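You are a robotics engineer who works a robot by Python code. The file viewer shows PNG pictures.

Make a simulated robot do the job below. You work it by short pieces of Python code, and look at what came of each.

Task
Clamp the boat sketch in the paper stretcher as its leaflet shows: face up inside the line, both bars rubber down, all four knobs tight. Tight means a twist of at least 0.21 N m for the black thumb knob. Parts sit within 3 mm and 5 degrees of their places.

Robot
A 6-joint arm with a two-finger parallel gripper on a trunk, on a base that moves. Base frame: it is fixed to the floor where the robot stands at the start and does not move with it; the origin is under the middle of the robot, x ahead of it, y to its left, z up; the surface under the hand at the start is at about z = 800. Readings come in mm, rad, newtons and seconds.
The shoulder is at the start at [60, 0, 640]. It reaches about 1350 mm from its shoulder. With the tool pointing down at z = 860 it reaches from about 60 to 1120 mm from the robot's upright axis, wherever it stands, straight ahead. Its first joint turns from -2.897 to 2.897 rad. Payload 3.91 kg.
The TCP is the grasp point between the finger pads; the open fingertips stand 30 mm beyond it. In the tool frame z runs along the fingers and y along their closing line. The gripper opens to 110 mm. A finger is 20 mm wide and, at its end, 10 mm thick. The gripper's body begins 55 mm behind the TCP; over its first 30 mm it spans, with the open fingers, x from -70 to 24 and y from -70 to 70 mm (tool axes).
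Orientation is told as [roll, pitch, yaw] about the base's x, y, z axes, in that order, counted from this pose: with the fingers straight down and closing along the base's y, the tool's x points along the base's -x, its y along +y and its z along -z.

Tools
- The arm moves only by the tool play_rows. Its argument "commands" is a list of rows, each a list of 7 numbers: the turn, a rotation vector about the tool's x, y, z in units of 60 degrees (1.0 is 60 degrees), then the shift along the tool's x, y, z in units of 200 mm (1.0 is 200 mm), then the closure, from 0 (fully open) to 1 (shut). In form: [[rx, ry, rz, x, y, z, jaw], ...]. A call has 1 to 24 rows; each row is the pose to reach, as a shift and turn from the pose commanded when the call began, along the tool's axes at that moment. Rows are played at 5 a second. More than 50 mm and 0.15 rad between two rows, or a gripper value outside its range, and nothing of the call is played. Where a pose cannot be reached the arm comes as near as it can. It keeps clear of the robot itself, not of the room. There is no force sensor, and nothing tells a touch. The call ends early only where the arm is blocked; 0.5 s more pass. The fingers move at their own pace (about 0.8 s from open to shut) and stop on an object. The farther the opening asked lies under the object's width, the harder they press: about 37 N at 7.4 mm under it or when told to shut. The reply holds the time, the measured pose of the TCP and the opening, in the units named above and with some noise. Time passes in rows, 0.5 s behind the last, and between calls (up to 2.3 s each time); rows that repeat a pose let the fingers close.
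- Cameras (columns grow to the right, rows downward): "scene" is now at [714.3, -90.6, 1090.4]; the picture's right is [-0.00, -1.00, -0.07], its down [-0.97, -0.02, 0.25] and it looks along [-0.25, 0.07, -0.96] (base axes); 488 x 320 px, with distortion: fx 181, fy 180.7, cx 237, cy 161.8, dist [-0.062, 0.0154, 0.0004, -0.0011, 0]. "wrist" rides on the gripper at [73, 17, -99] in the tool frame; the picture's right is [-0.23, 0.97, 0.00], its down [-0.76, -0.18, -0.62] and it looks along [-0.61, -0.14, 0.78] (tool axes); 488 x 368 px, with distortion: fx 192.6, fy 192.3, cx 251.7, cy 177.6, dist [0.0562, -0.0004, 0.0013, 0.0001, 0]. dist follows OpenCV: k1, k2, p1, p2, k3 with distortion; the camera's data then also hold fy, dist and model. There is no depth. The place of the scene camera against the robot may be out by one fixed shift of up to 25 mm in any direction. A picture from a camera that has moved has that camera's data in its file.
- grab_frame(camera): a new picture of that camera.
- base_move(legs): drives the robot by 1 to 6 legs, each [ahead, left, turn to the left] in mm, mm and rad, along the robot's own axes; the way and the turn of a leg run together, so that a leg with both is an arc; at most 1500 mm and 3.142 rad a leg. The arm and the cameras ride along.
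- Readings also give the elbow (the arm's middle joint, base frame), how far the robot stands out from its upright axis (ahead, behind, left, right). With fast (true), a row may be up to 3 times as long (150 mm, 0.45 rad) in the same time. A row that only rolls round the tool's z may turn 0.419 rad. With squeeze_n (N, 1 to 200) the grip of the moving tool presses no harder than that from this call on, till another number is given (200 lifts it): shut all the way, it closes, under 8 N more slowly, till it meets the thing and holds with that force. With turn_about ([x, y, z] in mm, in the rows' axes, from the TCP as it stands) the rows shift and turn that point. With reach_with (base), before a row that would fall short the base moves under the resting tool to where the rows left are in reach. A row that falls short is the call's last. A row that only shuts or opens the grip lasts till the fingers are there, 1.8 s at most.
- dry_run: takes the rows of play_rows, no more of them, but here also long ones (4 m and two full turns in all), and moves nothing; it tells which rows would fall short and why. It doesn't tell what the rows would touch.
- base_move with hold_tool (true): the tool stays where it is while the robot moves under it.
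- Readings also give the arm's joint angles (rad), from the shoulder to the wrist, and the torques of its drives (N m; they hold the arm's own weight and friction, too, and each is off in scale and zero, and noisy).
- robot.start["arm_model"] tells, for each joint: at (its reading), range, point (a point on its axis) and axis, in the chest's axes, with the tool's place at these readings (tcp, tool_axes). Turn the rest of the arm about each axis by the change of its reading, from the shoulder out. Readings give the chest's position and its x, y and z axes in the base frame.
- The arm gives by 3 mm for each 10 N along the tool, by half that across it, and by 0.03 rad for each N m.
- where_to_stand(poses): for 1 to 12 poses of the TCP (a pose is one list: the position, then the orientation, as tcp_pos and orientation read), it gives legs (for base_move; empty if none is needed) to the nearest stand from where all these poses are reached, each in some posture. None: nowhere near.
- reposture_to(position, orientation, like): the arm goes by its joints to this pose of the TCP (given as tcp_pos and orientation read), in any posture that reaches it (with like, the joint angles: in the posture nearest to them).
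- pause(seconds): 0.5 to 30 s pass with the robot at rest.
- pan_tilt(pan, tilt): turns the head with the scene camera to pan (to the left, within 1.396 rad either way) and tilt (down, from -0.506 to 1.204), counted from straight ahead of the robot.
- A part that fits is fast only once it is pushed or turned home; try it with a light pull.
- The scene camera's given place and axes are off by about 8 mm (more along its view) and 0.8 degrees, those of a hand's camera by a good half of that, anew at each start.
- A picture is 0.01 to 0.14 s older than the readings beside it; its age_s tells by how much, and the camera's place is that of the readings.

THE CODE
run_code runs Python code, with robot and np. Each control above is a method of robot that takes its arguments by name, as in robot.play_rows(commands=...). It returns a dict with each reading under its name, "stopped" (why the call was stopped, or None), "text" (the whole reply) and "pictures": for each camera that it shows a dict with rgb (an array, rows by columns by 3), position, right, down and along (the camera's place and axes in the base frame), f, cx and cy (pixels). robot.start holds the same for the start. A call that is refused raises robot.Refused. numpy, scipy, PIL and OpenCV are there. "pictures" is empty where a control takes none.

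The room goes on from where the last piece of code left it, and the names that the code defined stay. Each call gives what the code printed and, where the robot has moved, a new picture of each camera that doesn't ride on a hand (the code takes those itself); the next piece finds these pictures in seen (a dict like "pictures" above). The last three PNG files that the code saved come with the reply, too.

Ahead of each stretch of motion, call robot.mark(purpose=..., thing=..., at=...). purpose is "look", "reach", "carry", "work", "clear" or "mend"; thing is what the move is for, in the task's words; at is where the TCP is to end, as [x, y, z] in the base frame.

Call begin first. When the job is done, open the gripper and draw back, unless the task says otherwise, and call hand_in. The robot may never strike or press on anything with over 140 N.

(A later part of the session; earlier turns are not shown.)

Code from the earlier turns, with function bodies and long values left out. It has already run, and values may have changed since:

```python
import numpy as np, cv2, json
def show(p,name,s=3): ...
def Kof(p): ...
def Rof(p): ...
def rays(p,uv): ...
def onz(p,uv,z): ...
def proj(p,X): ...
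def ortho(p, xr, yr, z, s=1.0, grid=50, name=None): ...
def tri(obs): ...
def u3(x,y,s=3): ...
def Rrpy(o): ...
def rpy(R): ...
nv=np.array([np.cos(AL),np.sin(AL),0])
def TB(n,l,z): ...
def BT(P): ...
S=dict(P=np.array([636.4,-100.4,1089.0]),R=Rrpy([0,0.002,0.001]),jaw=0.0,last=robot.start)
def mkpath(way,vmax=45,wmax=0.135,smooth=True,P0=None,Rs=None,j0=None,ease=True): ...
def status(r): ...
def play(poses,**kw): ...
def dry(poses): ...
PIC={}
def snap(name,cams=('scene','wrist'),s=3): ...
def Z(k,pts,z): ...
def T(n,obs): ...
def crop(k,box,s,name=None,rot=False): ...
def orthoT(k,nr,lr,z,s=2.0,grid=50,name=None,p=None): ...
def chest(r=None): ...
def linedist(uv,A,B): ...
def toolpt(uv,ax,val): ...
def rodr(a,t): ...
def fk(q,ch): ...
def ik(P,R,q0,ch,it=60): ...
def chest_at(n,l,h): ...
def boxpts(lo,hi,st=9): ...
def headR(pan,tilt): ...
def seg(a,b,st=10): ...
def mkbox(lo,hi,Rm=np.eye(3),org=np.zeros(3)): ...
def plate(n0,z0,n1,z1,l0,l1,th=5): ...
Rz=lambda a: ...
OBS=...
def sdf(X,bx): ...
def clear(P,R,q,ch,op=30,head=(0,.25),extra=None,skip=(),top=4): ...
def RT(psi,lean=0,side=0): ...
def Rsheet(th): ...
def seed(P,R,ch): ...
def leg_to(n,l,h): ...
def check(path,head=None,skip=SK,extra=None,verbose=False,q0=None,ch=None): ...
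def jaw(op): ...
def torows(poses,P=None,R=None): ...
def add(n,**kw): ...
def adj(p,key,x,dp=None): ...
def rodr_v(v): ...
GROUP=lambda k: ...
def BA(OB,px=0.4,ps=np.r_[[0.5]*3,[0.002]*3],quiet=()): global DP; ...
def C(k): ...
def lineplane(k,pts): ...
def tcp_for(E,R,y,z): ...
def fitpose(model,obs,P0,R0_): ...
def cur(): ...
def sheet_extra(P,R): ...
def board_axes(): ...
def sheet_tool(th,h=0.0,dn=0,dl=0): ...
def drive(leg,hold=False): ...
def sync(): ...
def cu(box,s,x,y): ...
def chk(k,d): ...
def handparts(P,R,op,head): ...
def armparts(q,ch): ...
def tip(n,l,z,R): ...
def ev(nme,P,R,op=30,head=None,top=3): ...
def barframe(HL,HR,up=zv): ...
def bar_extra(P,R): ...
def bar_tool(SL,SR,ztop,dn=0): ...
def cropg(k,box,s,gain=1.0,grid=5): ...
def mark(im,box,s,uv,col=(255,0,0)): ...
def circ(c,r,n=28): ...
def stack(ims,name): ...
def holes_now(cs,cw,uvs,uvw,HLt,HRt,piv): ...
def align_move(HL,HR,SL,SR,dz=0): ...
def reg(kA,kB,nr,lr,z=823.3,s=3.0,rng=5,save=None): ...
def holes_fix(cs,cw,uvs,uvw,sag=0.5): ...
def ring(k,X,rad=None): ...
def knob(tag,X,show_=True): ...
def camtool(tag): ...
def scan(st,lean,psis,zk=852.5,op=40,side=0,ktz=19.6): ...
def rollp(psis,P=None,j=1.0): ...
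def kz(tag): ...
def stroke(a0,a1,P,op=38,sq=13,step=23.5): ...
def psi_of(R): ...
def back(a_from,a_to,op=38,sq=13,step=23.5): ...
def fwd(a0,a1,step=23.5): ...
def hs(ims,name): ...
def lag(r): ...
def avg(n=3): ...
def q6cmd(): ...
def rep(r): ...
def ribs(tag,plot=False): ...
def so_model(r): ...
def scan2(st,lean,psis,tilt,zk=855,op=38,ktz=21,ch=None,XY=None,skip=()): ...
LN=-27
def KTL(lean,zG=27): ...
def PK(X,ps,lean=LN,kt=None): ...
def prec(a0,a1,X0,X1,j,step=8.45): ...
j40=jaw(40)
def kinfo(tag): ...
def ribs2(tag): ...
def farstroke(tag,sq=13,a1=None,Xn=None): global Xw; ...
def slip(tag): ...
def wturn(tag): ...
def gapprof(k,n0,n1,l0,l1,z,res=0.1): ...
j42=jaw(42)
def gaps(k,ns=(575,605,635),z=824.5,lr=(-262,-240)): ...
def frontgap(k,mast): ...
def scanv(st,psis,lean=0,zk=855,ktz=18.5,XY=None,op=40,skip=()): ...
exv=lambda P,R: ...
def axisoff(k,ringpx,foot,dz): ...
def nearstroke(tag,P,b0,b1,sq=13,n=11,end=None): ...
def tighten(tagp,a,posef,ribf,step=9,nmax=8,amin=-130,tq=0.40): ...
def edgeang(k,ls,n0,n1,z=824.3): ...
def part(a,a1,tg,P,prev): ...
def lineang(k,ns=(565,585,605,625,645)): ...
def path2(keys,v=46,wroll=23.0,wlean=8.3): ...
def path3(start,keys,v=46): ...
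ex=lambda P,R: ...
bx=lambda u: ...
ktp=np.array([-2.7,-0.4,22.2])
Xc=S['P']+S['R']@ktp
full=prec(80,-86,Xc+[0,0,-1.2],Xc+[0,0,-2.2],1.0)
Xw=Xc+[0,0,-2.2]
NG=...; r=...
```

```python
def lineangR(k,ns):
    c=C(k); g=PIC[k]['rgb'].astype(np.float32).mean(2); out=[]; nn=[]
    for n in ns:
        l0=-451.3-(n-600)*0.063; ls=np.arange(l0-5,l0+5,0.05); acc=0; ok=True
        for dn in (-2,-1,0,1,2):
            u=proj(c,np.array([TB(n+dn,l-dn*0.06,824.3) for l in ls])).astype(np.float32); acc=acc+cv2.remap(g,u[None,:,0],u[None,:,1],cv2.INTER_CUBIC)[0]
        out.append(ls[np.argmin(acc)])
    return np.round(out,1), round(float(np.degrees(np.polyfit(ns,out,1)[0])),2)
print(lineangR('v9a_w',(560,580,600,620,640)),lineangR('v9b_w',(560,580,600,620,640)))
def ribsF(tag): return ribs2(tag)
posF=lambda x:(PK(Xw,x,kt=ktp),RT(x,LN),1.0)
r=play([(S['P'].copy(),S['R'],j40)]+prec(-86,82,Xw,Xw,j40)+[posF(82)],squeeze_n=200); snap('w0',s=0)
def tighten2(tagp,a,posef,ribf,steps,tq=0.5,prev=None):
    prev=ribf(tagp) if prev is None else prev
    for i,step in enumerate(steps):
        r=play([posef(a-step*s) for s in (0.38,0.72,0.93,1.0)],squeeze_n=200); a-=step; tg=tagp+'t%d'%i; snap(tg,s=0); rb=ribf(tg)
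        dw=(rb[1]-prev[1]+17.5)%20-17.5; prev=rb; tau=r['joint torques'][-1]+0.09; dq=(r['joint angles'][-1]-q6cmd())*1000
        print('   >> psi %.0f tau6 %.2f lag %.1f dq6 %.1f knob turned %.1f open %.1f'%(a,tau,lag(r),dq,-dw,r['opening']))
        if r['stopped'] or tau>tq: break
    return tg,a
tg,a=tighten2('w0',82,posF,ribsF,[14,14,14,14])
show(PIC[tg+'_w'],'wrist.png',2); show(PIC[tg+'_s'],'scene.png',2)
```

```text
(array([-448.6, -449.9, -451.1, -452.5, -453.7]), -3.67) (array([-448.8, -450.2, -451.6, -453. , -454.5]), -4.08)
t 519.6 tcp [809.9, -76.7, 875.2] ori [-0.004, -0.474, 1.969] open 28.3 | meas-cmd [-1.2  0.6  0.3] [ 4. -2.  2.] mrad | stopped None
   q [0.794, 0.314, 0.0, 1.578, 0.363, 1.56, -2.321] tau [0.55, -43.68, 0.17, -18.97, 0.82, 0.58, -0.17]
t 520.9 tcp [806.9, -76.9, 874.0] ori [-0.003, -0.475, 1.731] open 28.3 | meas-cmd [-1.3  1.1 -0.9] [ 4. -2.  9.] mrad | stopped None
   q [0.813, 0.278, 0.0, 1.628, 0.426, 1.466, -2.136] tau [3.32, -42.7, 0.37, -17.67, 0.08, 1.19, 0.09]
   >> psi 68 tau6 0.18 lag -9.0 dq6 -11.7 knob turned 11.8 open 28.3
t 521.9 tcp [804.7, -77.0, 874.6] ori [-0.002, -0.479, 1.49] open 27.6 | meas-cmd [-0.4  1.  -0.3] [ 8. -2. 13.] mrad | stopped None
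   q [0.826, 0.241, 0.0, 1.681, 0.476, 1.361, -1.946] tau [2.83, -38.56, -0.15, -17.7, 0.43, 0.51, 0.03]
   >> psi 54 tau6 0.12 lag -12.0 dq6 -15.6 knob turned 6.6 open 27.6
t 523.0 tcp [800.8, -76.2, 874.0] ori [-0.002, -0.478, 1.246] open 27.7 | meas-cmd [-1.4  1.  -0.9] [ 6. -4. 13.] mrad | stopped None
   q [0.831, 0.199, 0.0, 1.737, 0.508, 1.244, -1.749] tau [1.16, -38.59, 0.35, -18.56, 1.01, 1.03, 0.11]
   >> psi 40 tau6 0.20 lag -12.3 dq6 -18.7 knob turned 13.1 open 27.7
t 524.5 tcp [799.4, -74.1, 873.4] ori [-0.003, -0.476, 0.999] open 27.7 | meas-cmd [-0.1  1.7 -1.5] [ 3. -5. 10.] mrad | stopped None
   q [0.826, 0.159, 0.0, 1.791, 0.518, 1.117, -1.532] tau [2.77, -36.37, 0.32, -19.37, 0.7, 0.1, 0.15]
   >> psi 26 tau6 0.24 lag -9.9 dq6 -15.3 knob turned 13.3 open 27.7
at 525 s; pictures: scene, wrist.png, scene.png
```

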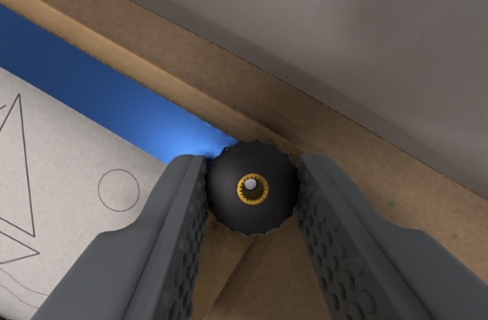

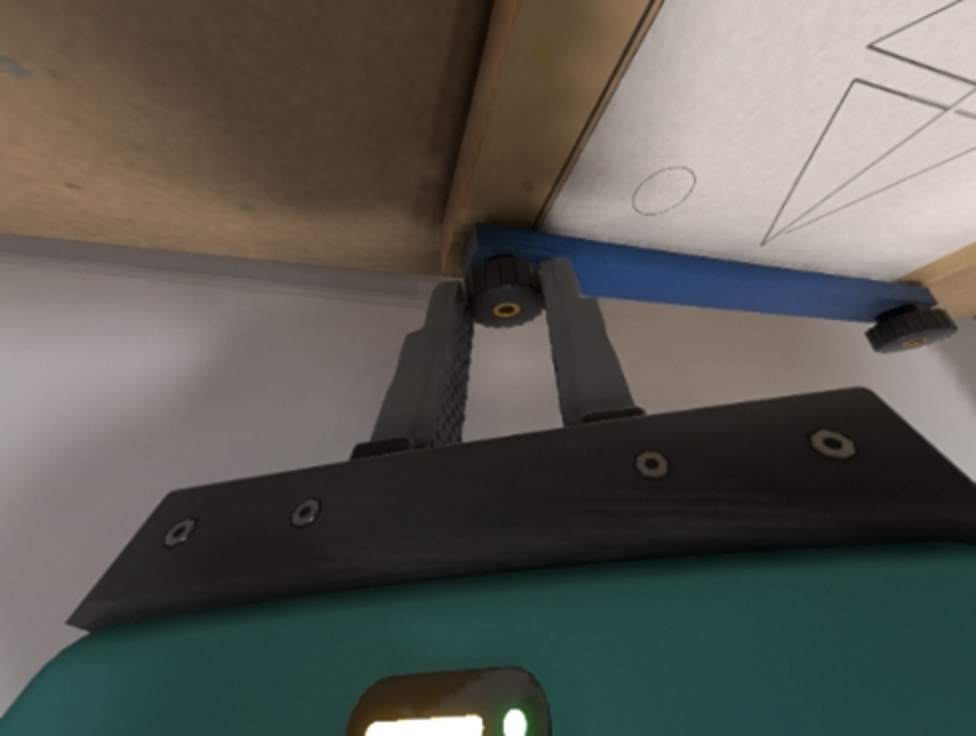

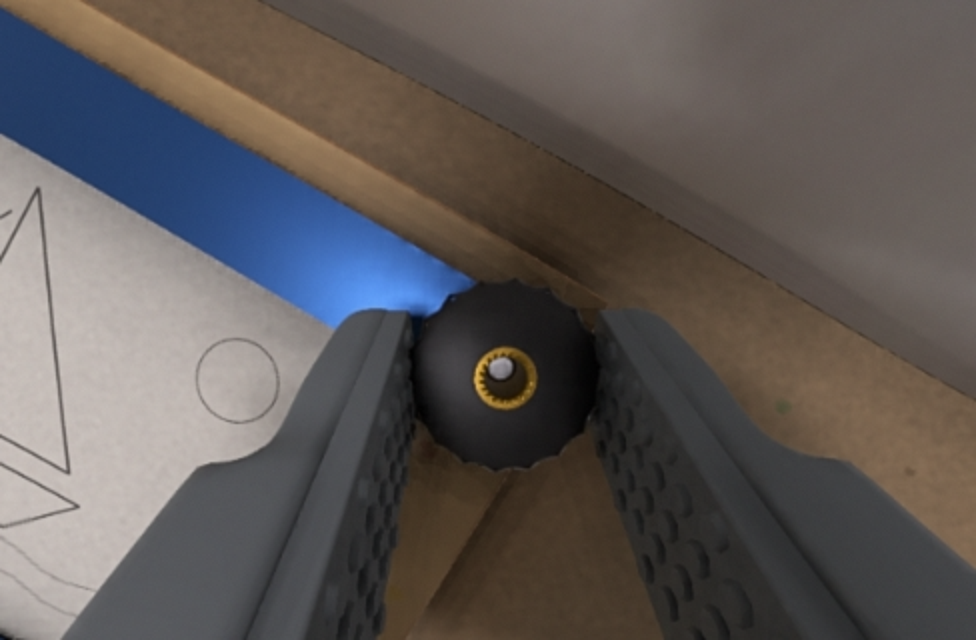

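```python
tg,a=tighten2(tg,a,posF,ribsF,[18,18,16,14,14],tq=0.42)
print(lineangR(tg+'_w',(600,615,630,645)))
show(PIC[tg+'_w'],'wrist.png',2); show(PIC[tg+'_s'],'scene.png',2)
```

```text
t 525.9 tcp [795.8, -72.7, 874.0] ori [-0.001, -0.475, 0.683] open 27.7 | meas-cmd [-0.9  0.4 -0.9] [ 2. -3.  9.] mrad | stopped None
   q [0.805, 0.11, 0.0, 1.85, 0.485, 0.96, -1.223] tau [0.85, -33.69, 0.14, -19.79, 0.91, 0.25, 0.19]
   >> psi 8 tau6 0.28 lag -8.3 dq6 -18.4 knob turned 16.8 open 27.7
t 527.0 tcp [794.9, -68.8, 874.6] ori [-0.002, -0.471, 0.378] open 27.7 | meas-cmd [ 0.   0.8 -0.3] [-2. -0. 18.] mrad | stopped None
   q [0.768, 0.073, 0.0, 1.894, 0.379, 0.822, -0.853] tau [0.5, -33.93, 0.22, -21.74, 0.97, -0.66, 0.21]
   >> psi -10 tau6 0.30 lag -16.5 dq6 -23.6 knob turned 16.9 open 27.7
t 528.1 tcp [793.6, -66.1, 875.1] ori [0.001, -0.47, 0.098] open 27.7 | meas-cmd [-0.6  0.1  0.2] [ 1.  1. 18.] mrad | stopped None
   q [0.726, 0.052, 0.0, 1.918, 0.218, 0.731, -0.452] tau [0.1, -32.29, 0.4, -21.97, 1.05, -0.77, 0.22]
   >> psi -26 tau6 0.31 lag -15.8 dq6 -31.3 knob turned 15.2 open 27.7
t 529.2 tcp [794.3, -62.7, 874.0] ori [0.0, -0.471, -0.143] open 27.7 | meas-cmd [-0.1  0.4 -0.9] [ 0.  0. 21.] mrad | stopped None
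   q [0.682, 0.044, 0.0, 1.927, 0.028, 0.696, -0.054] tau [1.48, -30.31, 0.43, -20.04, 0.53, -0.23, 0.41]
   >> psi -40 tau6 0.50 lag -18.8 dq6 -35.7 knob turned 12.0 open 27.7
(array([-452.8, -453.8, -454.8, -455.7]), -3.67)
at 529 s; pictures: scene, wrist.png, scene.png
```

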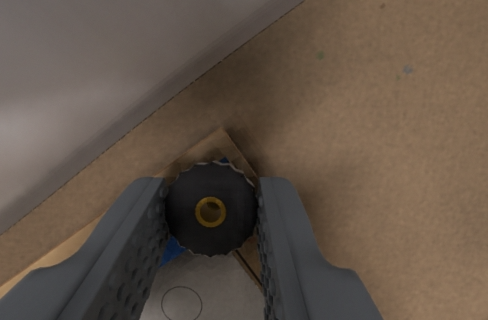

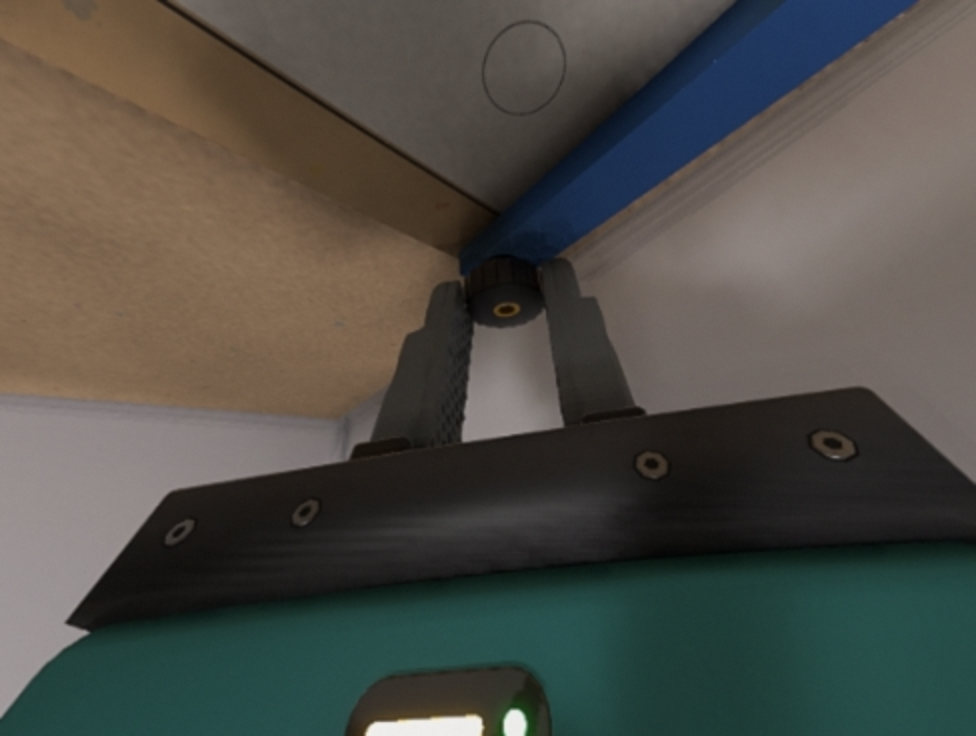

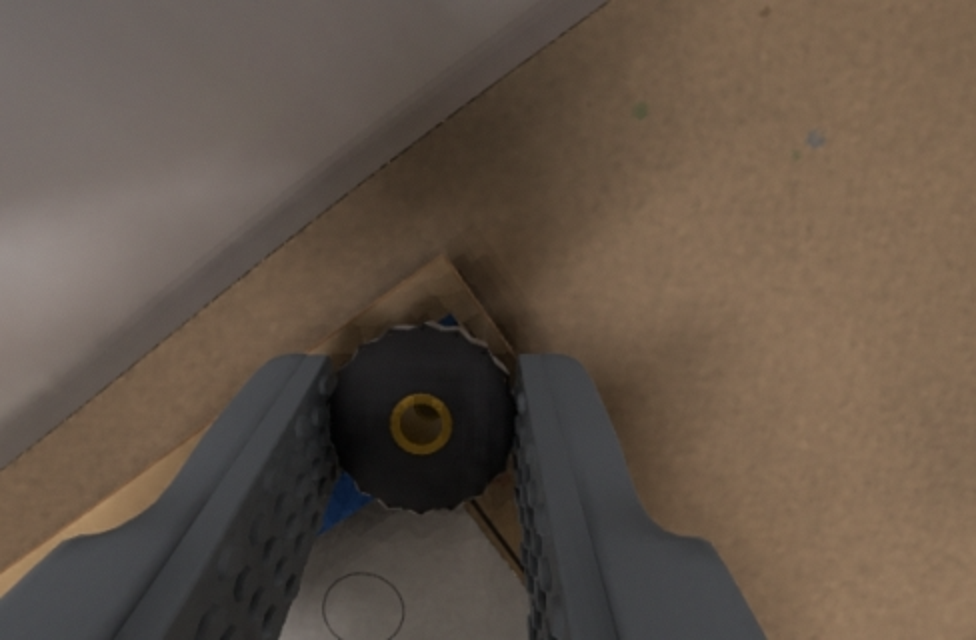

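```python
prev=ribsF(tg)
for i,step in enumerate((14,14,14)):
    r=play([posF(a-step*s) for s in (0.38,0.72,0.93,1.0)]); a-=step; tg='w1c%d'%i; snap(tg,s=0); rb=ribsF(tg)
    dw=(rb[1]-prev[1]+17.5)%20-17.5; prev=rb; tau=r['joint torques'][-1]+0.09; dq=(r['joint angles'][-1]-q6cmd())*1000; la=lineangR(tg+'_w',(585,605,625,645))
    print('   >> psi %.0f tau6 %.2f lag %.1f dq6 %.1f knob turned %.1f open %.1f'%(a,tau,lag(r),dq,-dw,r['opening']),la)
    if r['stopped'] or -dw<step-5 or la[1]<-5 or tau>0.6: break
show(PIC[tg+'_w'],'wrist.png',2)
```

```text
t 530.4 tcp [794.9, -60.7, 874.9] ori [0.0, -0.469, -0.39] open 27.8 | meas-cmd [-0.5 -0.5  0. ] [ 1.  2. 18.] mrad | stopped None
   q [0.641, 0.049, 0.0, 1.92, -0.171, 0.721, 0.356] tau [-0.25, -29.77, 0.4, -21.52, 0.26, -1.1, 0.23]
   >> psi -54 tau6 0.32 lag -16.4 dq6 -30.9 knob turned 14.7 open 27.8 (array([-451. , -452.4, -453.8, -455.2]), -3.98)
t 531.5 tcp [795.6, -58.3, 874.1] ori [-0.001, -0.467, -0.644] open 28.2 | meas-cmd [-1.4 -0.6 -0.8] [2. 4. 8.] mrad | stopped None
   q [0.602, 0.066, 0.0, 1.901, -0.333, 0.792, 0.735] tau [-0.45, -30.5, -0.26, -20.47, -0.02, -0.32, 0.1]
   >> psi -68 tau6 0.19 lag -7.8 dq6 -17.2 knob turned -0.9 open 28.2 (array([-452.3, -453.7, -455. , -456.5]), -3.98)
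at 531 s; pictures: scene, wrist.png
```

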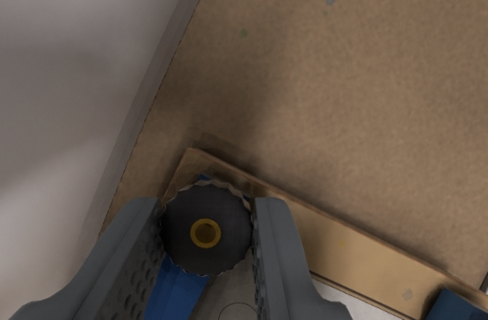

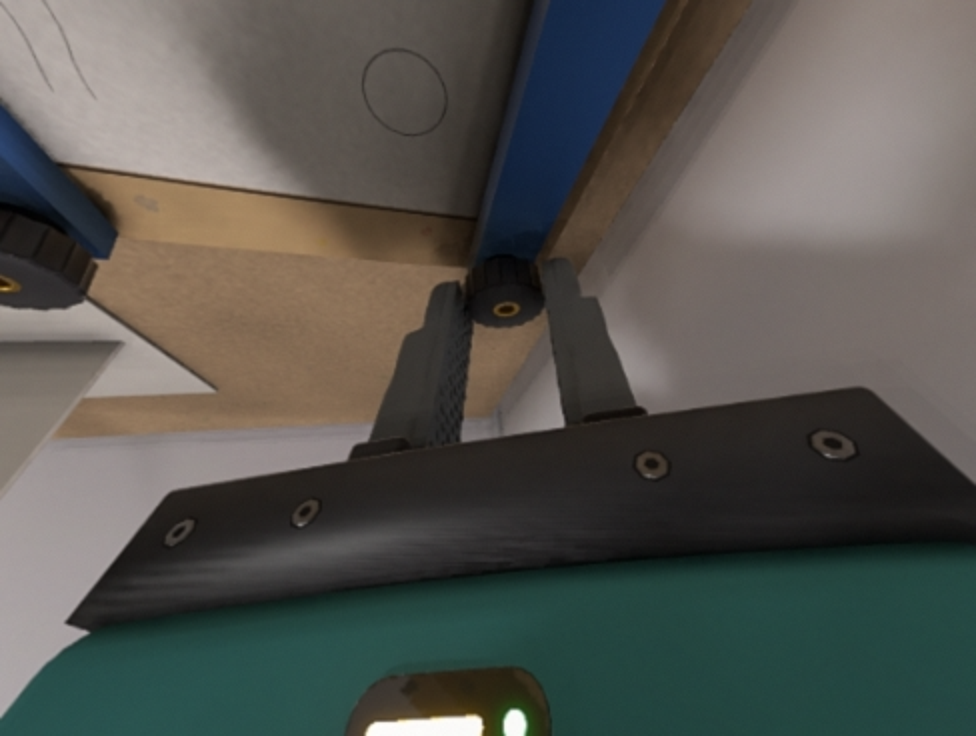

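```python
OBS['kFR']=mkbox([-15,-15,-16],[15,15,0],org=[660.8,-466,854.8])
KFLg=knob('w0t3',TB(675,-242,855),show_=False) if False else TB(660.8,-466,855)+224.6*TB(np.sin(np.radians(3.9)),np.cos(np.radians(3.9)),0)
print(BT(KFLg)); OBS['kFL']=mkbox([-15,-15,-16],[15,15,0],org=BT(KFLg)+[0,0,0.5])
off=Xw-TB(660.8,-466,856.3); off[2]=0
XL=KFLg+off; XL[2]=856.0
n=19; s=np.linspace(0,1,n+1)[1:]; sm=lambda x:np.clip(x,0,1)**2*(3-2*np.clip(x,0,1))
pJ=[(S['P'].copy(),S['R'],j42)]
for x in s:
    X=Xw+(XL-Xw)*sm((x-0.1)/0.9)+np.array([0,0,34*min(1,x/0.13)])-4*nv*np.sin(np.pi*x); ps=a+(80-a)*x
    pJ.append((PK(X,ps,kt=ktp),RT(ps,LN),j42))
check(pJ[3:]); t=dry(pJ)['text']; print(t,np.linalg.norm(np.diff([p_[0] for p_ in pJ],axis=0),axis=1).round())
```

```text
[ 676.08 -241.92  855.  ]
rows 17 worst [((9, 12), ('head', 'wall')), ((17, 16), ('rail', 'wall')), ((19, 16), ('wrist', 'wall')), ((21, 15), ('finger', 'kFL')), ((21, 16), ('body', 'wall')), ((22, 1), ('finger', 'kFR')), ((31, 16), ('finger', 'wall'))] q end [ 0.54  0.09  1.82  0.44  1.44 -2.07]
every row is in reach
every row is in reach [14. 14.  7.  6.  9. 12. 14. 16. 17. 18. 18. 18. 17. 16. 14. 12.  9.  6.  3.]
at 531 s; pictures: scene
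```

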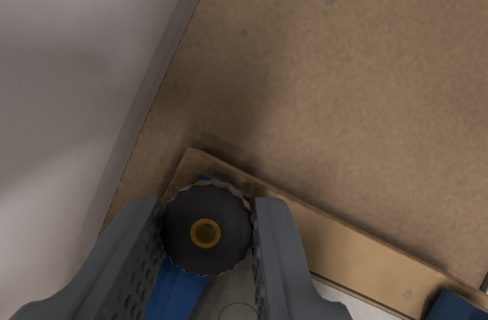

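```python
pJ=[(S['P'].copy(),S['R'],j42)]
for x in s:
    X=Xw+(XL-Xw)*sm((x-0.1)/0.9)+np.array([0,0,34*min(1,x/0.13)])-12*nv*np.sin(np.pi*np.clip((x-0.1)/0.9,0,1)); ps=a+(80-a)*x
    pJ.append((PK(X,ps,kt=ktp),RT(ps,LN),j42))
check(pJ[3:])
robot.mark(purpose='reach',thing='thumb knob (rear left)',at=[float(x) for x in PK(XL,82,kt=ktp)])
play(pJ); snap('x0',s=2); KFL=knob('x0',KFLg); print(S['last']['stands out'])
```

```text
rows 17 worst [((13, 13), ('head', 'wall')), ((17, 16), ('rail', 'wall')), ((19, 16), ('wrist', 'wall')), ((21, 15), ('finger', 'kFL')), ((21, 16), ('body', 'wall')), ((22, 3), ('finger', 'kFR')), ((31, 16), ('finger', 'wall'))] q end [ 0.54  0.09  1.82  0.44  1.44 -2.07]
t 536.7 tcp [709.2, 124.0, 909.6] ori [-0.001, -0.472, 1.928] open 42.4 | meas-cmd [-0.6  0.8  1. ] [ 1. -1. -3.] mrad | stopped None
   q [0.536, 0.077, 0.0, 1.822, 0.44, 1.442, -2.061] tau [0.43, -29.9, 0.05, -18.44, 0.69, 0.62, -0.07]
x0 ring px [264.77 188.65] 19.1 [249.1  116.44] 9.6 nlz [ 675.77 -242.74  856.29] [0.5, 0.5] in tool [13.78 -0.09 52.82]
[670.0, 305.0, 305.0, 394.0]
at 537 s; pictures: scene, scene.png, wrist.png
```

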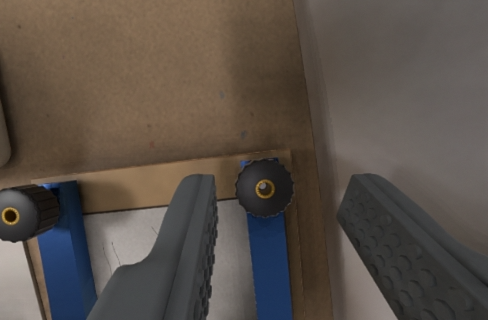

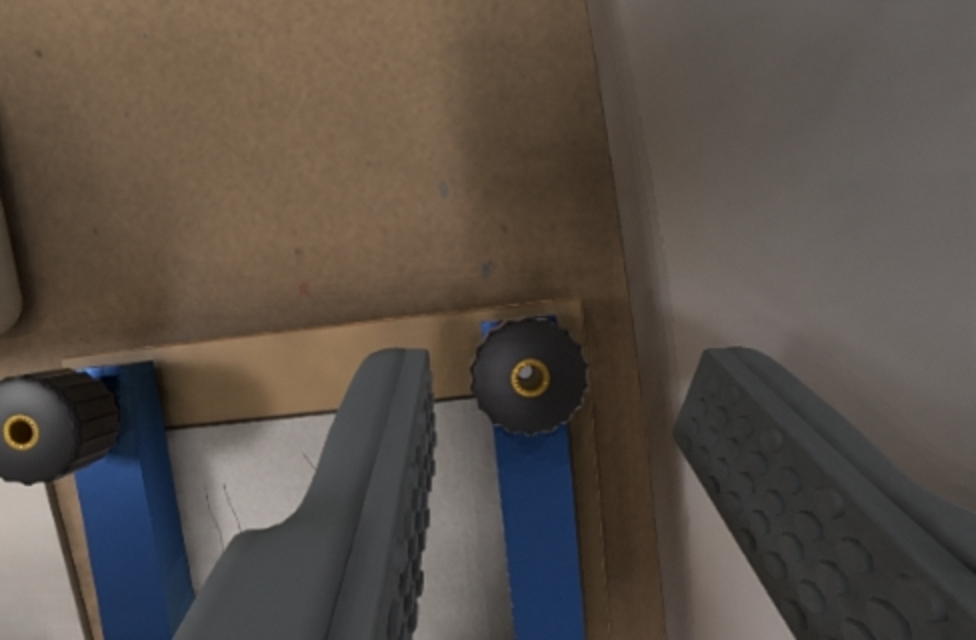

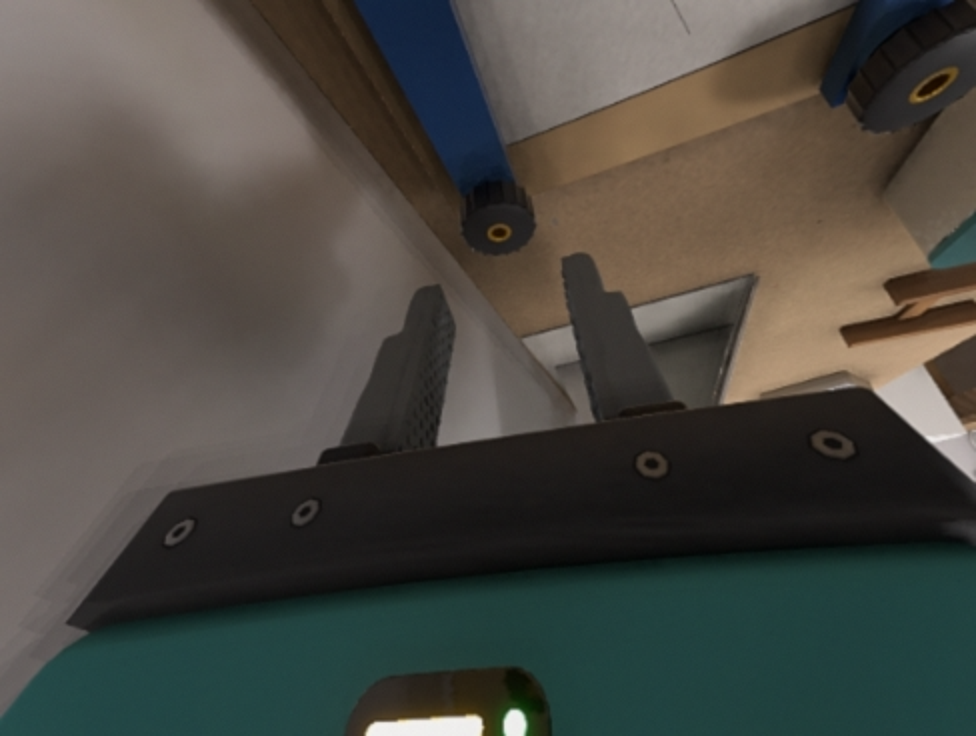

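```python
Xw=np.array([710.1,121.6,874.5])+RT(82,LN)@ktp; print(BT(Xw))
p=mkpath([(PK(Xw+[0,0,12],82,kt=ktp),RT(82,LN),j42,14),(PK(Xw,82,kt=ktp),RT(82,LN),j42,10)])+[posF(82)]
play(p,squeeze_n=18); snap('x1a',s=0); print(kinfo('x1a'),ribs2('x1a'))
robot.mark(purpose='work',thing='thumb knob (rear left)',at=[float(x) for x in cur()[0]])
full=prec(82,-86,Xw,Xw,1.0); check(full,skip=[('finger',o) for o in ('bar2','board','table','sFL','kFL')])
r=play(full); rep(r); snap('x1b',s=2); print(kinfo('x1b'),ribs2('x1b'),r['stands out'],'slip',slip('x1'))
```

```text
[ 675.25 -244.5   855.95]
t 539.0 tcp [708.8, 122.8, 874.8] ori [0.001, -0.474, 1.965] open 29.0 | meas-cmd [-1.3  1.2  0.3] [2. 2. 0.] mrad | stopped None
   q [0.536, 0.099, 0.0, 1.862, 0.436, 1.403, -2.121] tau [0.6, -33.13, 0.43, -18.97, 0.97, 0.92, -0.08]
knob [ 675.7 -242.6  856.2] in tool [-2.9 -1.3 22.4] [ 6.4 11.2  1. ]
rows 20 worst [((6, 3), ('head', 'wall')), ((16, 19), ('rail', 'wall')), ((21, 19), ('body', 'wall')), ((21, 19), ('wrist', 'wall')), ((25, 19), ('wrist', 'leaf2')), ((27, 5), ('fore', 'leaf1')), ((34, 19), ('flange', 'wall'))] q end [ 0.21 -0.02  2.   -0.52  1.07  1.5 ]
t 543.6 tcp [697.1, 145.6, 874.3] ori [0.001, -0.467, -0.963] open 28.0 | meas-cmd [-1.8  1.8 -0.2] [4. 2. 4.] mrad | stopped None
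   q [0.202, -0.024, 0.0, 2.0, -0.511, 1.068, 1.494] tau [2.3, -28.0, -0.17, -21.53, -1.62, 0.87, 0.07]
   psi -86 tau6 0.17 lag -3.5 dq6 -5.5 open 28.0
knob [ 676.6 -245.4  855.7] in tool [-5.9  1.3 23.8] [2.9 0.3 1.1] [671.0, 305.0, 305.0, 305.0] slip -3.5
at 544 s; pictures: scene, scene.png, wrist.png
```

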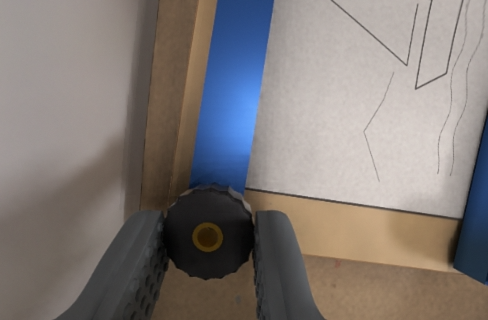

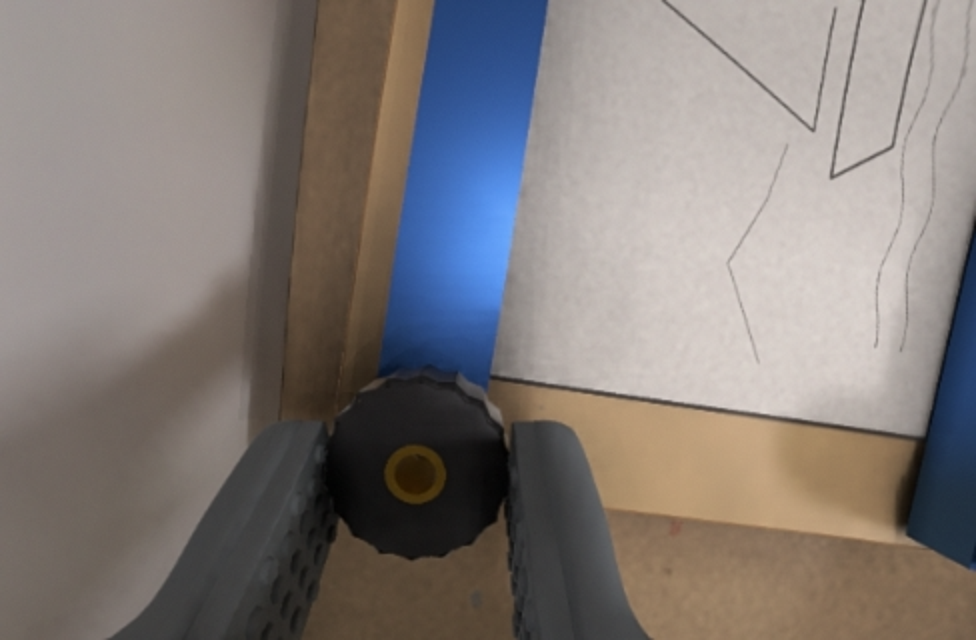

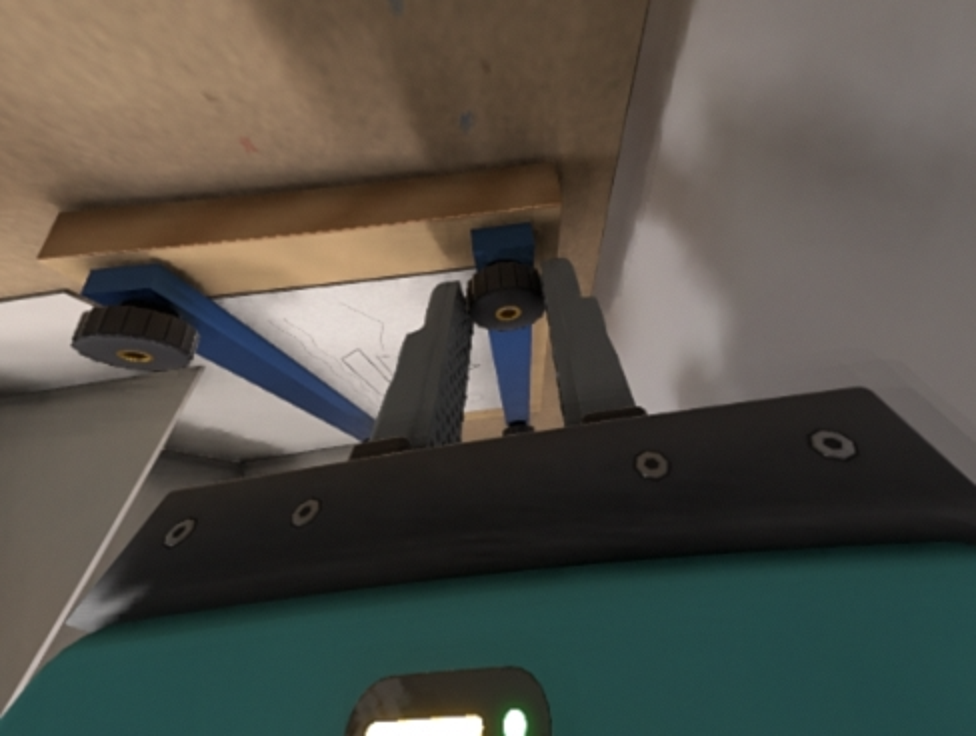

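```python
r=play([(S['P'].copy(),S['R'],j40)]+prec(-86,82,Xw,Xw,j40)+[posF(82)],squeeze_n=200); snap('x2',s=0); print(kinfo('x2'))
prev=ribsF('x2'); a=82
def steps_(steps,tagp):
    global a,prev,tg
    for i,step in enumerate(steps):
        r=play([posF(a-step*s) for s in (0.38,0.72,0.93,1.0)]); a-=step; tg=tagp+'%d'%i; snap(tg,s=0); rb=ribsF(tg)
        dw=(rb[1]-prev[1]+step+3)%20-(step+3); prev=rb; tau=r['joint torques'][-1]+0.09; dq=(r['joint angles'][-1]-q6cmd())*1000
        print('   >> psi %.0f tau6 %.2f lag %.1f dq6 %.1f knob turned %.1f open %.1f so %d'%(a,tau,lag(r),dq,-dw,r['opening'],r['stands out'][0]))
        if r['stopped'] or (-dw<3 and i>1) or tau>0.6: break
steps_([15,15,15,15,15,15],'x3c')
show(PIC[tg+'_w'],'wrist.png',2); show(PIC[tg+'_s'],'scene.png',2)
```

```text
t 548.9 tcp [708.4, 123.6, 875.9] ori [0.001, -0.472, 1.968] open 28.5 | meas-cmd [-1.7  2.   1.4] [0. 1. 3.] mrad | stopped None
   q [0.536, 0.098, 0.0, 1.861, 0.433, 1.405, -2.121] tau [2.33, -31.66, -0.35, -17.5, 0.05, 1.3, -0.01]
knob [ 675.3 -243.8  856.1] in tool [-0.5 -1.2 22.5]
t 550.1 tcp [706.1, 122.8, 876.0] ori [0.0, -0.477, 1.712] open 28.5 | meas-cmd [-0.8  1.9  1.5] [6. 1. 9.] mrad | stopped None
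   q [0.55, 0.059, 0.0, 1.908, 0.487, 1.3, -1.922] tau [2.95, -28.0, 0.07, -16.83, 0.26, 0.47, 0.1]
   >> psi 67 tau6 0.19 lag -7.6 dq6 -9.8 knob turned 13.8 open 28.5 so 664
t 551.1 tcp [702.0, 121.6, 875.7] ori [-0.001, -0.479, 1.457] open 28.5 | meas-cmd [-1.7  0.6  1.2] [ 8. -2. 15.] mrad | stopped None
   q [0.553, 0.014, 0.0, 1.958, 0.522, 1.182, -1.71] tau [2.48, -26.09, 0.19, -14.96, 0.12, 1.15, 0.1]
   >> psi 52 tau6 0.19 lag -13.7 dq6 -18.1 knob turned 14.0 open 28.5 so 669
t 552.3 tcp [699.6, 124.0, 875.0] ori [-0.006, -0.481, 1.191] open 28.5 | meas-cmd [-0.9  2.1  0.5] [ 7. -9.  8.] mrad | stopped None
   q [0.543, -0.031, 0.0, 2.009, 0.524, 1.049, -1.468] tau [2.36, -24.77, -0.53, -15.97, -0.27, 1.1, 0.14]
   >> psi 37 tau6 0.23 lag -9.9 dq6 -16.6 knob turned 14.9 open 28.5 so 671
t 553.4 tcp [697.8, 124.8, 876.4] ori [-0.004, -0.474, 0.932] open 27.8 | meas-cmd [0.  1.2 1.9] [ 0. -5. 12.] mrad | stopped None
   q [0.517, -0.07, 0.0, 2.049, 0.482, 0.922, -1.19] tau [0.6, -22.23, 0.14, -16.27, 0.45, 1.07, 0.15]
   >> psi 22 tau6 0.24 lag -12.4 dq6 -15.8 knob turned 1.6 open 27.8 so 669
at 553 s; pictures: scene, wrist.png, scene.png
```

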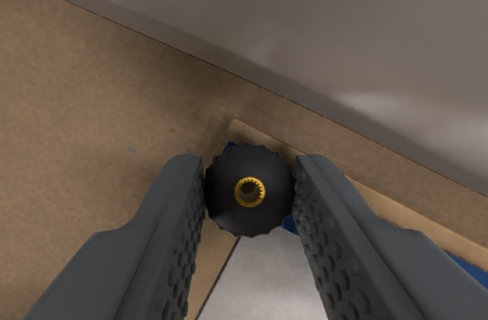

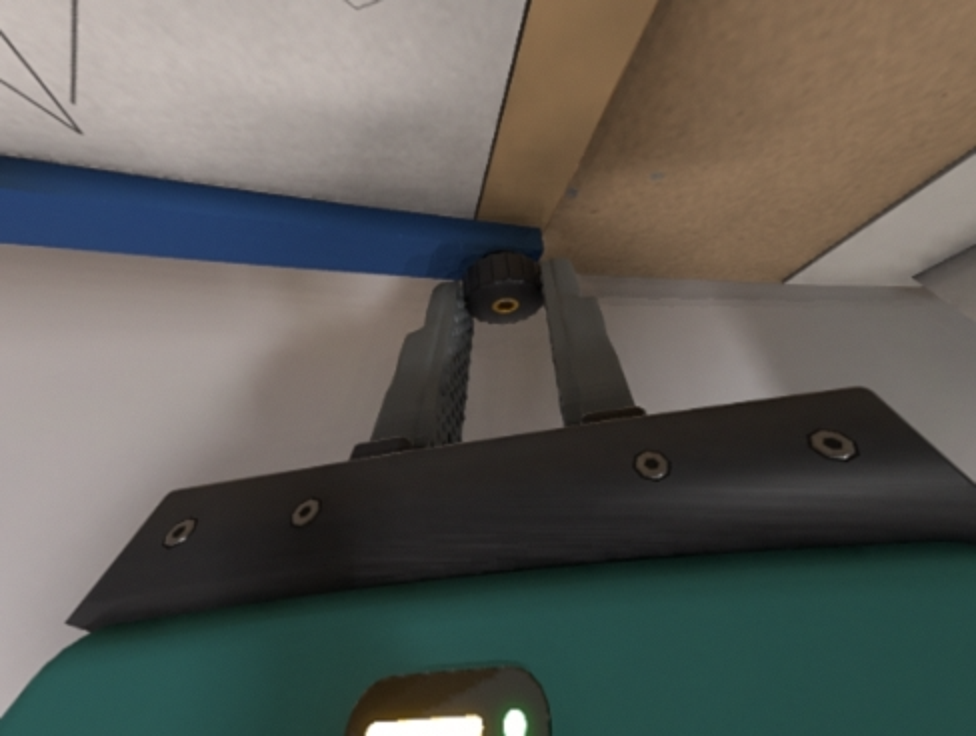

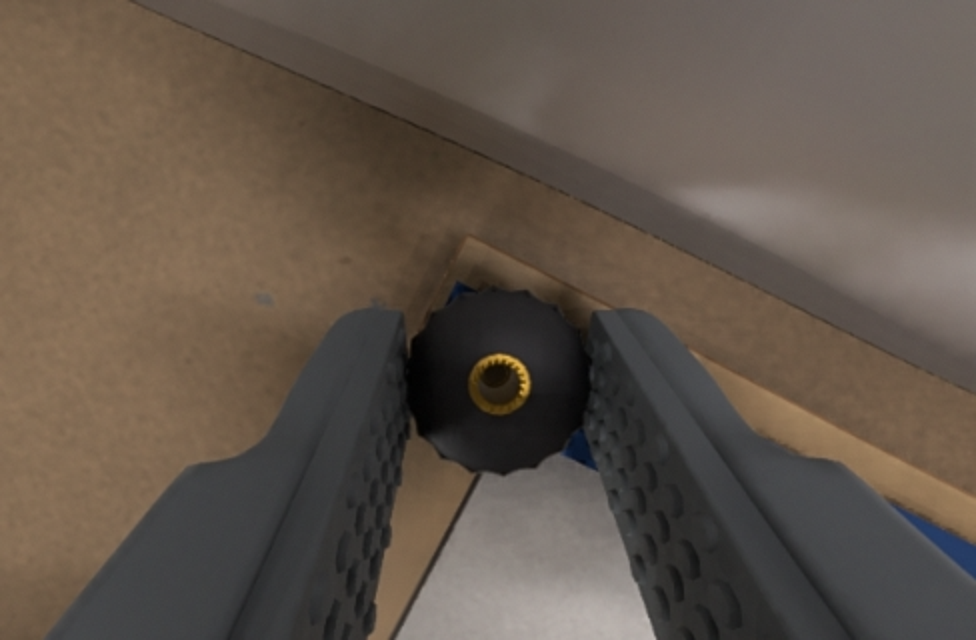

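```python
def steps2(steps,tagp):
    global a,prev,tg
    for i,step in enumerate(steps):
        r=play([posF(a-step*s) for s in (0.38,0.72,0.93,1.0)]); a-=step; tg=tagp+'%d'%i; snap(tg,s=0); rb=ribsF(tg)
        dw=(rb[1]-prev[1]+step+3)%20-(step+3); prev=rb; tau=r['joint torques'][-1]+0.09; dq=(r['joint angles'][-1]-q6cmd())*1000
        print('   >> psi %.0f tau6 %.2f lag %.1f dq6 %.1f knob turned %.1f open %.1f so %d'%(a,tau,lag(r),dq,-dw,r['opening'],r['stands out'][0]))
        if r['stopped'] or -dw<step-7 or tau>0.6: break
steps2([15,15,15,15,15,15],'x4c'); print(lineang(tg+'_w',(600,615,630,645)))
show(PIC[tg+'_w'],'wrist.png',2); show(PIC[tg+'_s'],'scene.png',2)
```

```text
t 554.5 tcp [695.3, 127.3, 875.4] ori [-0.001, -0.478, 0.667] open 27.6 | meas-cmd [-0.2  1.3  0.9] [ 3. -6. 10.] mrad | stopped None
   q [0.482, -0.103, 0.0, 2.082, 0.393, 0.805, -0.867] tau [0.75, -20.67, 0.5, -16.24, 0.47, 1.11, 0.2]
   >> psi 7 tau6 0.29 lag -9.6 dq6 -22.4 knob turned 14.0 open 27.6 so 663
t 555.7 tcp [694.2, 130.4, 875.6] ori [0.0, -0.476, 0.411] open 27.6 | meas-cmd [0.2 1.5 1.1] [ 2. -4. 17.] mrad | stopped None
   q [0.433, -0.124, 0.0, 2.101, 0.232, 0.721, -0.48] tau [-0.35, -20.94, -0.61, -20.3, 0.73, -0.57, 0.08]
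   >> psi -8 tau6 0.17 lag -14.7 dq6 -31.4 knob turned 14.3 open 27.6 so 661
t 556.8 tcp [694.2, 132.5, 876.3] ori [-0.001, -0.471, 0.141] open 27.6 | meas-cmd [1.  0.5 1.8] [-1.  0.  8.] mrad | stopped None
   q [0.375, -0.131, 0.0, 2.107, 0.009, 0.691, -0.019] tau [-1.57, -19.59, 0.02, -20.64, 1.16, -0.53, 0.2]
   >> psi -23 tau6 0.29 lag -7.4 dq6 -19.2 knob turned 14.5 open 27.6 so 669
t 558.0 tcp [693.2, 136.0, 876.1] ori [-0.004, -0.472, -0.113] open 27.9 | meas-cmd [-0.1  0.7  1.6] [-4. -0. 14.] mrad | stopped None
   q [0.321, -0.126, 0.0, 2.101, -0.206, 0.717, 0.421] tau [-0.85, -18.3, -0.04, -18.25, 0.79, 0.11, 0.29]
   >> psi -38 tau6 0.38 lag -14.4 dq6 -26.7 knob turned 14.5 open 27.9 so 671
t 559.1 tcp [694.1, 137.6, 876.5] ori [-0.002, -0.478, -0.369] open 28.0 | meas-cmd [-0.2 -0.8  2. ] [-4. -6. 21.] mrad | stopped None
   q [0.272, -0.106, 0.0, 2.086, -0.374, 0.794, 0.815] tau [0.06, -21.45, 0.1, -20.31, 0.34, 0.28, 0.33]
   >> psi -53 tau6 0.42 lag -19.5 dq6 -28.2 knob turned 13.6 open 28.0 so 670
t 560.4 tcp [695.5, 141.3, 876.0] ori [-0.001, -0.469, -0.643] open 28.5 | meas-cmd [-0.5  0.1  1.5] [1. 2. 9.] mrad | stopped None
   q [0.232, -0.073, 0.0, 2.051, -0.468, 0.916, 1.155] tau [-0.38, -22.78, -0.17, -21.53, -0.54, -0.7, 0.02]
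   >> psi -68 tau6 0.11 lag -8.7 dq6 -17.4 knob turned 2.0 open 28.5 so 665
(array([-247.4, -248.6, -249.7, -250.9]), -4.39)
at 560 s; pictures: scene, wrist.png, scene.png
```

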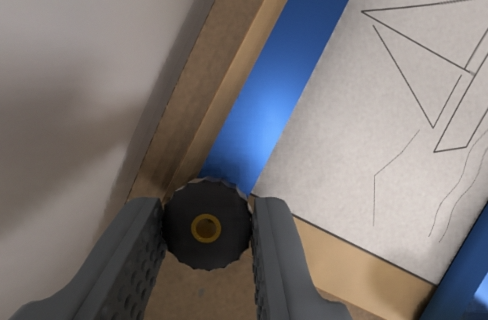

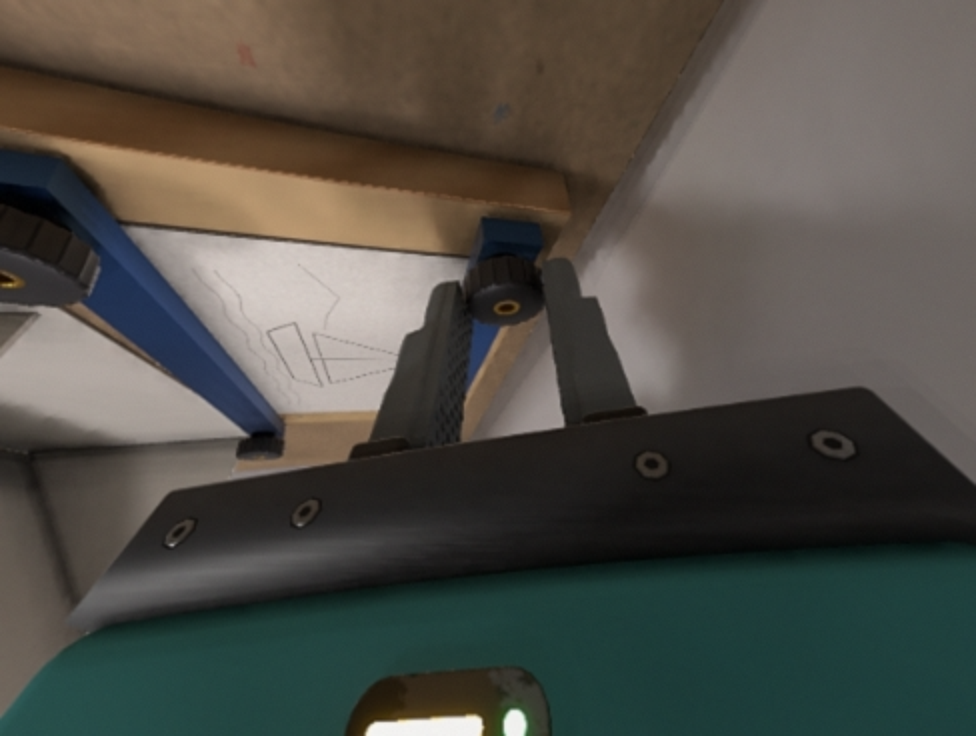

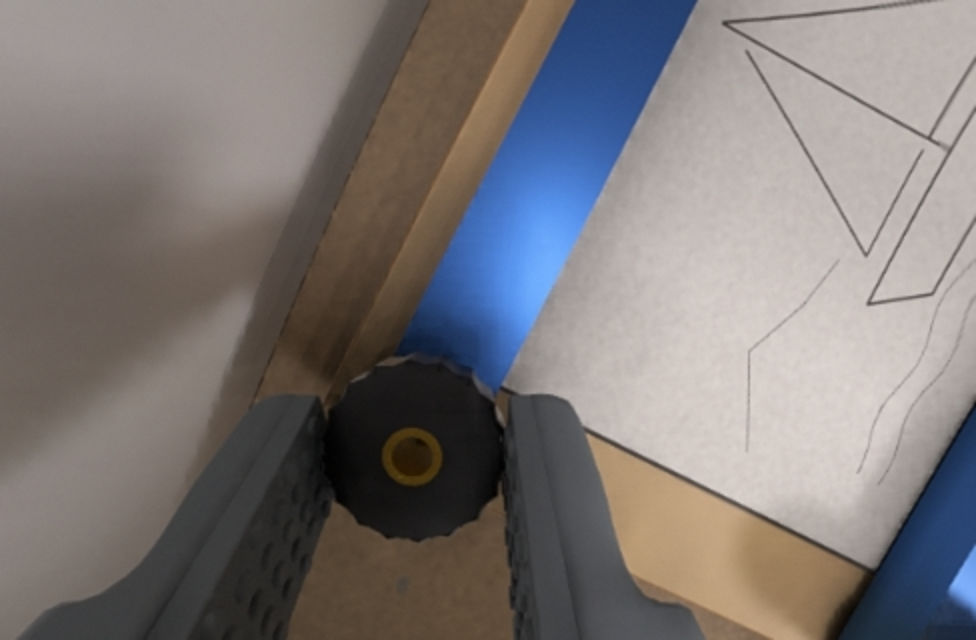

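```python
for i,step in enumerate((10,7)):
    r=play([posF(a-step*s) for s in (0.38,0.72,0.93,1.0)]); a-=step; tg='x5c%d'%i; snap(tg,s=0); rb=ribsF(tg)
    dw=(rb[1]-prev[1]+step+3)%20-(step+3); prev=rb; tau=r['joint torques'][-1]+0.09; dq=(r['joint angles'][-1]-q6cmd())*1000
    print('   >> psi %.0f tau6 %.2f lag %.1f dq6 %.1f knob turned %.1f open %.1f so %d'%(a,tau,lag(r),dq,-dw,r['opening'],r['stands out'][0]))
    if r['stopped'] or tau>0.4: break
print(lineang(tg+'_s',(570,595,620,645))); show(PIC[tg+'_w'],'wrist.png',2)
```

```text
t 561.4 tcp [696.5, 144.1, 875.8] ori [0.002, -0.47, -0.817] open 27.8 | meas-cmd [-1.   1.4  1.3] [ 2. -0. 11.] mrad | stopped None
   q [0.213, -0.047, 0.0, 2.025, -0.503, 1.0, 1.349] tau [-0.52, -22.07, 0.24, -20.13, -0.41, -0.36, 0.09]
   >> psi -78 tau6 0.18 lag -9.2 dq6 -12.7 knob turned 0.2 open 27.8 so 666
t 562.4 tcp [696.7, 145.2, 875.3] ori [0.001, -0.475, -0.928] open 27.8 | meas-cmd [-2.   1.5  0.8] [-3. -3. 22.] mrad | stopped None
   q [0.202, -0.03, 0.0, 2.007, -0.518, 1.054, 1.464] tau [-0.01, -23.05, -0.08, -18.31, -0.09, 0.32, 0.25]
   >> psi -85 tau6 0.34 lag -19.1 dq6 -18.9 knob turned 0.5 open 27.8 so 669
(array([-245.9, -247.8, -249.7, -251.6]), -4.4)
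at 562 s; pictures: scene, wrist.png
```

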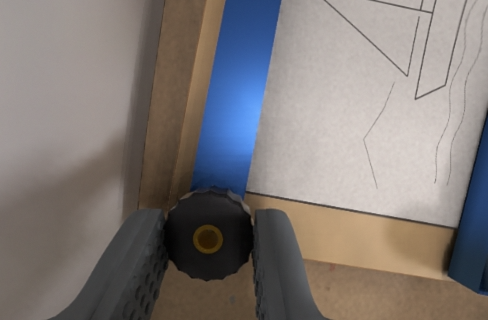

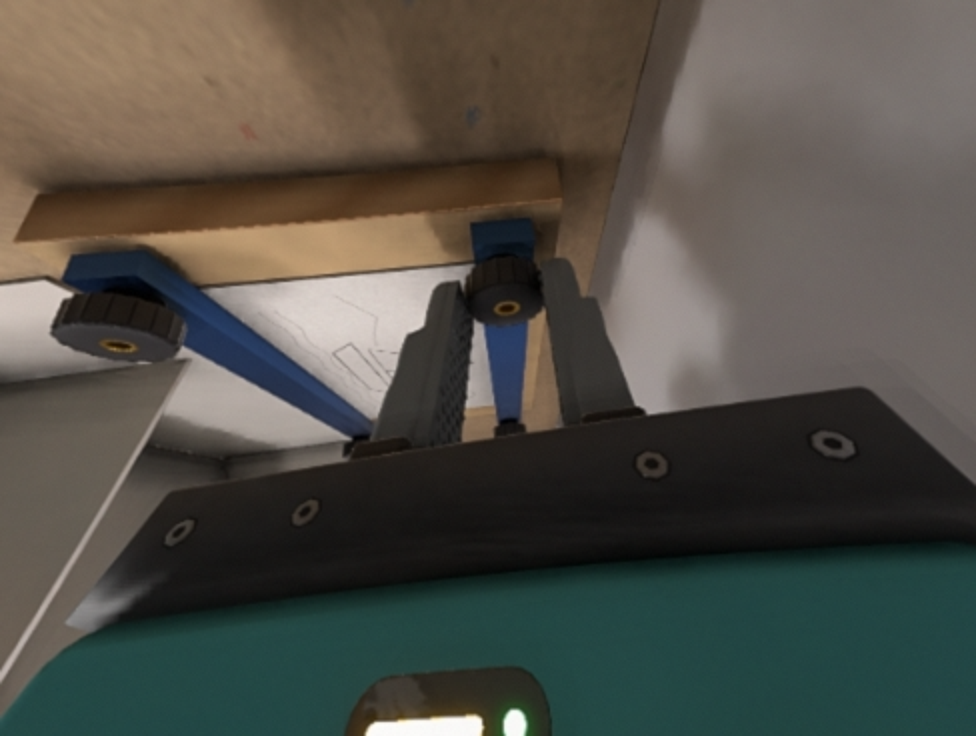

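```python
NRg=TB(527.0,-456.8,854.5); OBS['kNR']=mkbox([-15,-15,-16],[15,15,0],org=BT(NRg)); OBS['kNL']=mkbox([-15,-15,-16],[15,15,0],org=[544.2,-232.9,854.5])
P0=S['P'].copy(); R0_=S['R']; PRh=np.r_[NRg[:2]+[1.2,-1.3],903.]
way=[(P0+[0,0,30]-2*nv,RT(-84,LN),j42,15),(TB(610,-330,918),RT(-72,-14),j42,36),(TB(545,-435,912),RT(-60,-2),j42,36),(PRh,RT(-56,0),j42,20)]
pK=[(P0,R0_,j42)]+mkpath(way,wmax=0.147,j0=j42); check(pK[3:])
robot.mark(purpose='reach',thing='thumb knob (front right): check that it is tight',at=[float(x) for x in PRh-[0,0,30]])
play(pK); snap('y0',s=2); KNR=knob('y0',NRg); print(KNR-cur()[1]@np.array([0.4,-1.2,0]))
```

```text
rows 9 worst [((18, 8), ('finger', 'kNR')), ((22, 0), ('finger', 'kFL')), ((22, 0), ('head', 'wall')), ((25, 0), ('rail', 'wall')), ((29, 0), ('body', 'wall')), ((32, 8), ('body', 'leaf1')), ((32, 8), ('finger', 'sNR'))] q end [ 0.81  0.04  1.85 -0.    1.26  0.14]
t 565.6 tcp [684.9, -125.1, 904.1] ori [0.006, 0.0, -0.445] open 41.8 | meas-cmd [-2.4  1.1  1.1] [ 5. -3. -2.] mrad | stopped None
   q [0.815, 0.024, 0.0, 1.852, 0.007, 1.265, 0.133] tau [0.86, -27.81, -0.57, -18.94, -0.11, 0.13, -0.09]
y0 ring px [212.3  187.31] 19.8 [253.68 136.37] 11.1 nlz [ 527.17 -456.58  853.38] [0.0, 0.0] in tool [-0.96  0.65 50.73]
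[ 687.05 -123.74  853.38]
at 566 s; pictures: scene, scene.png, wrist.png
```

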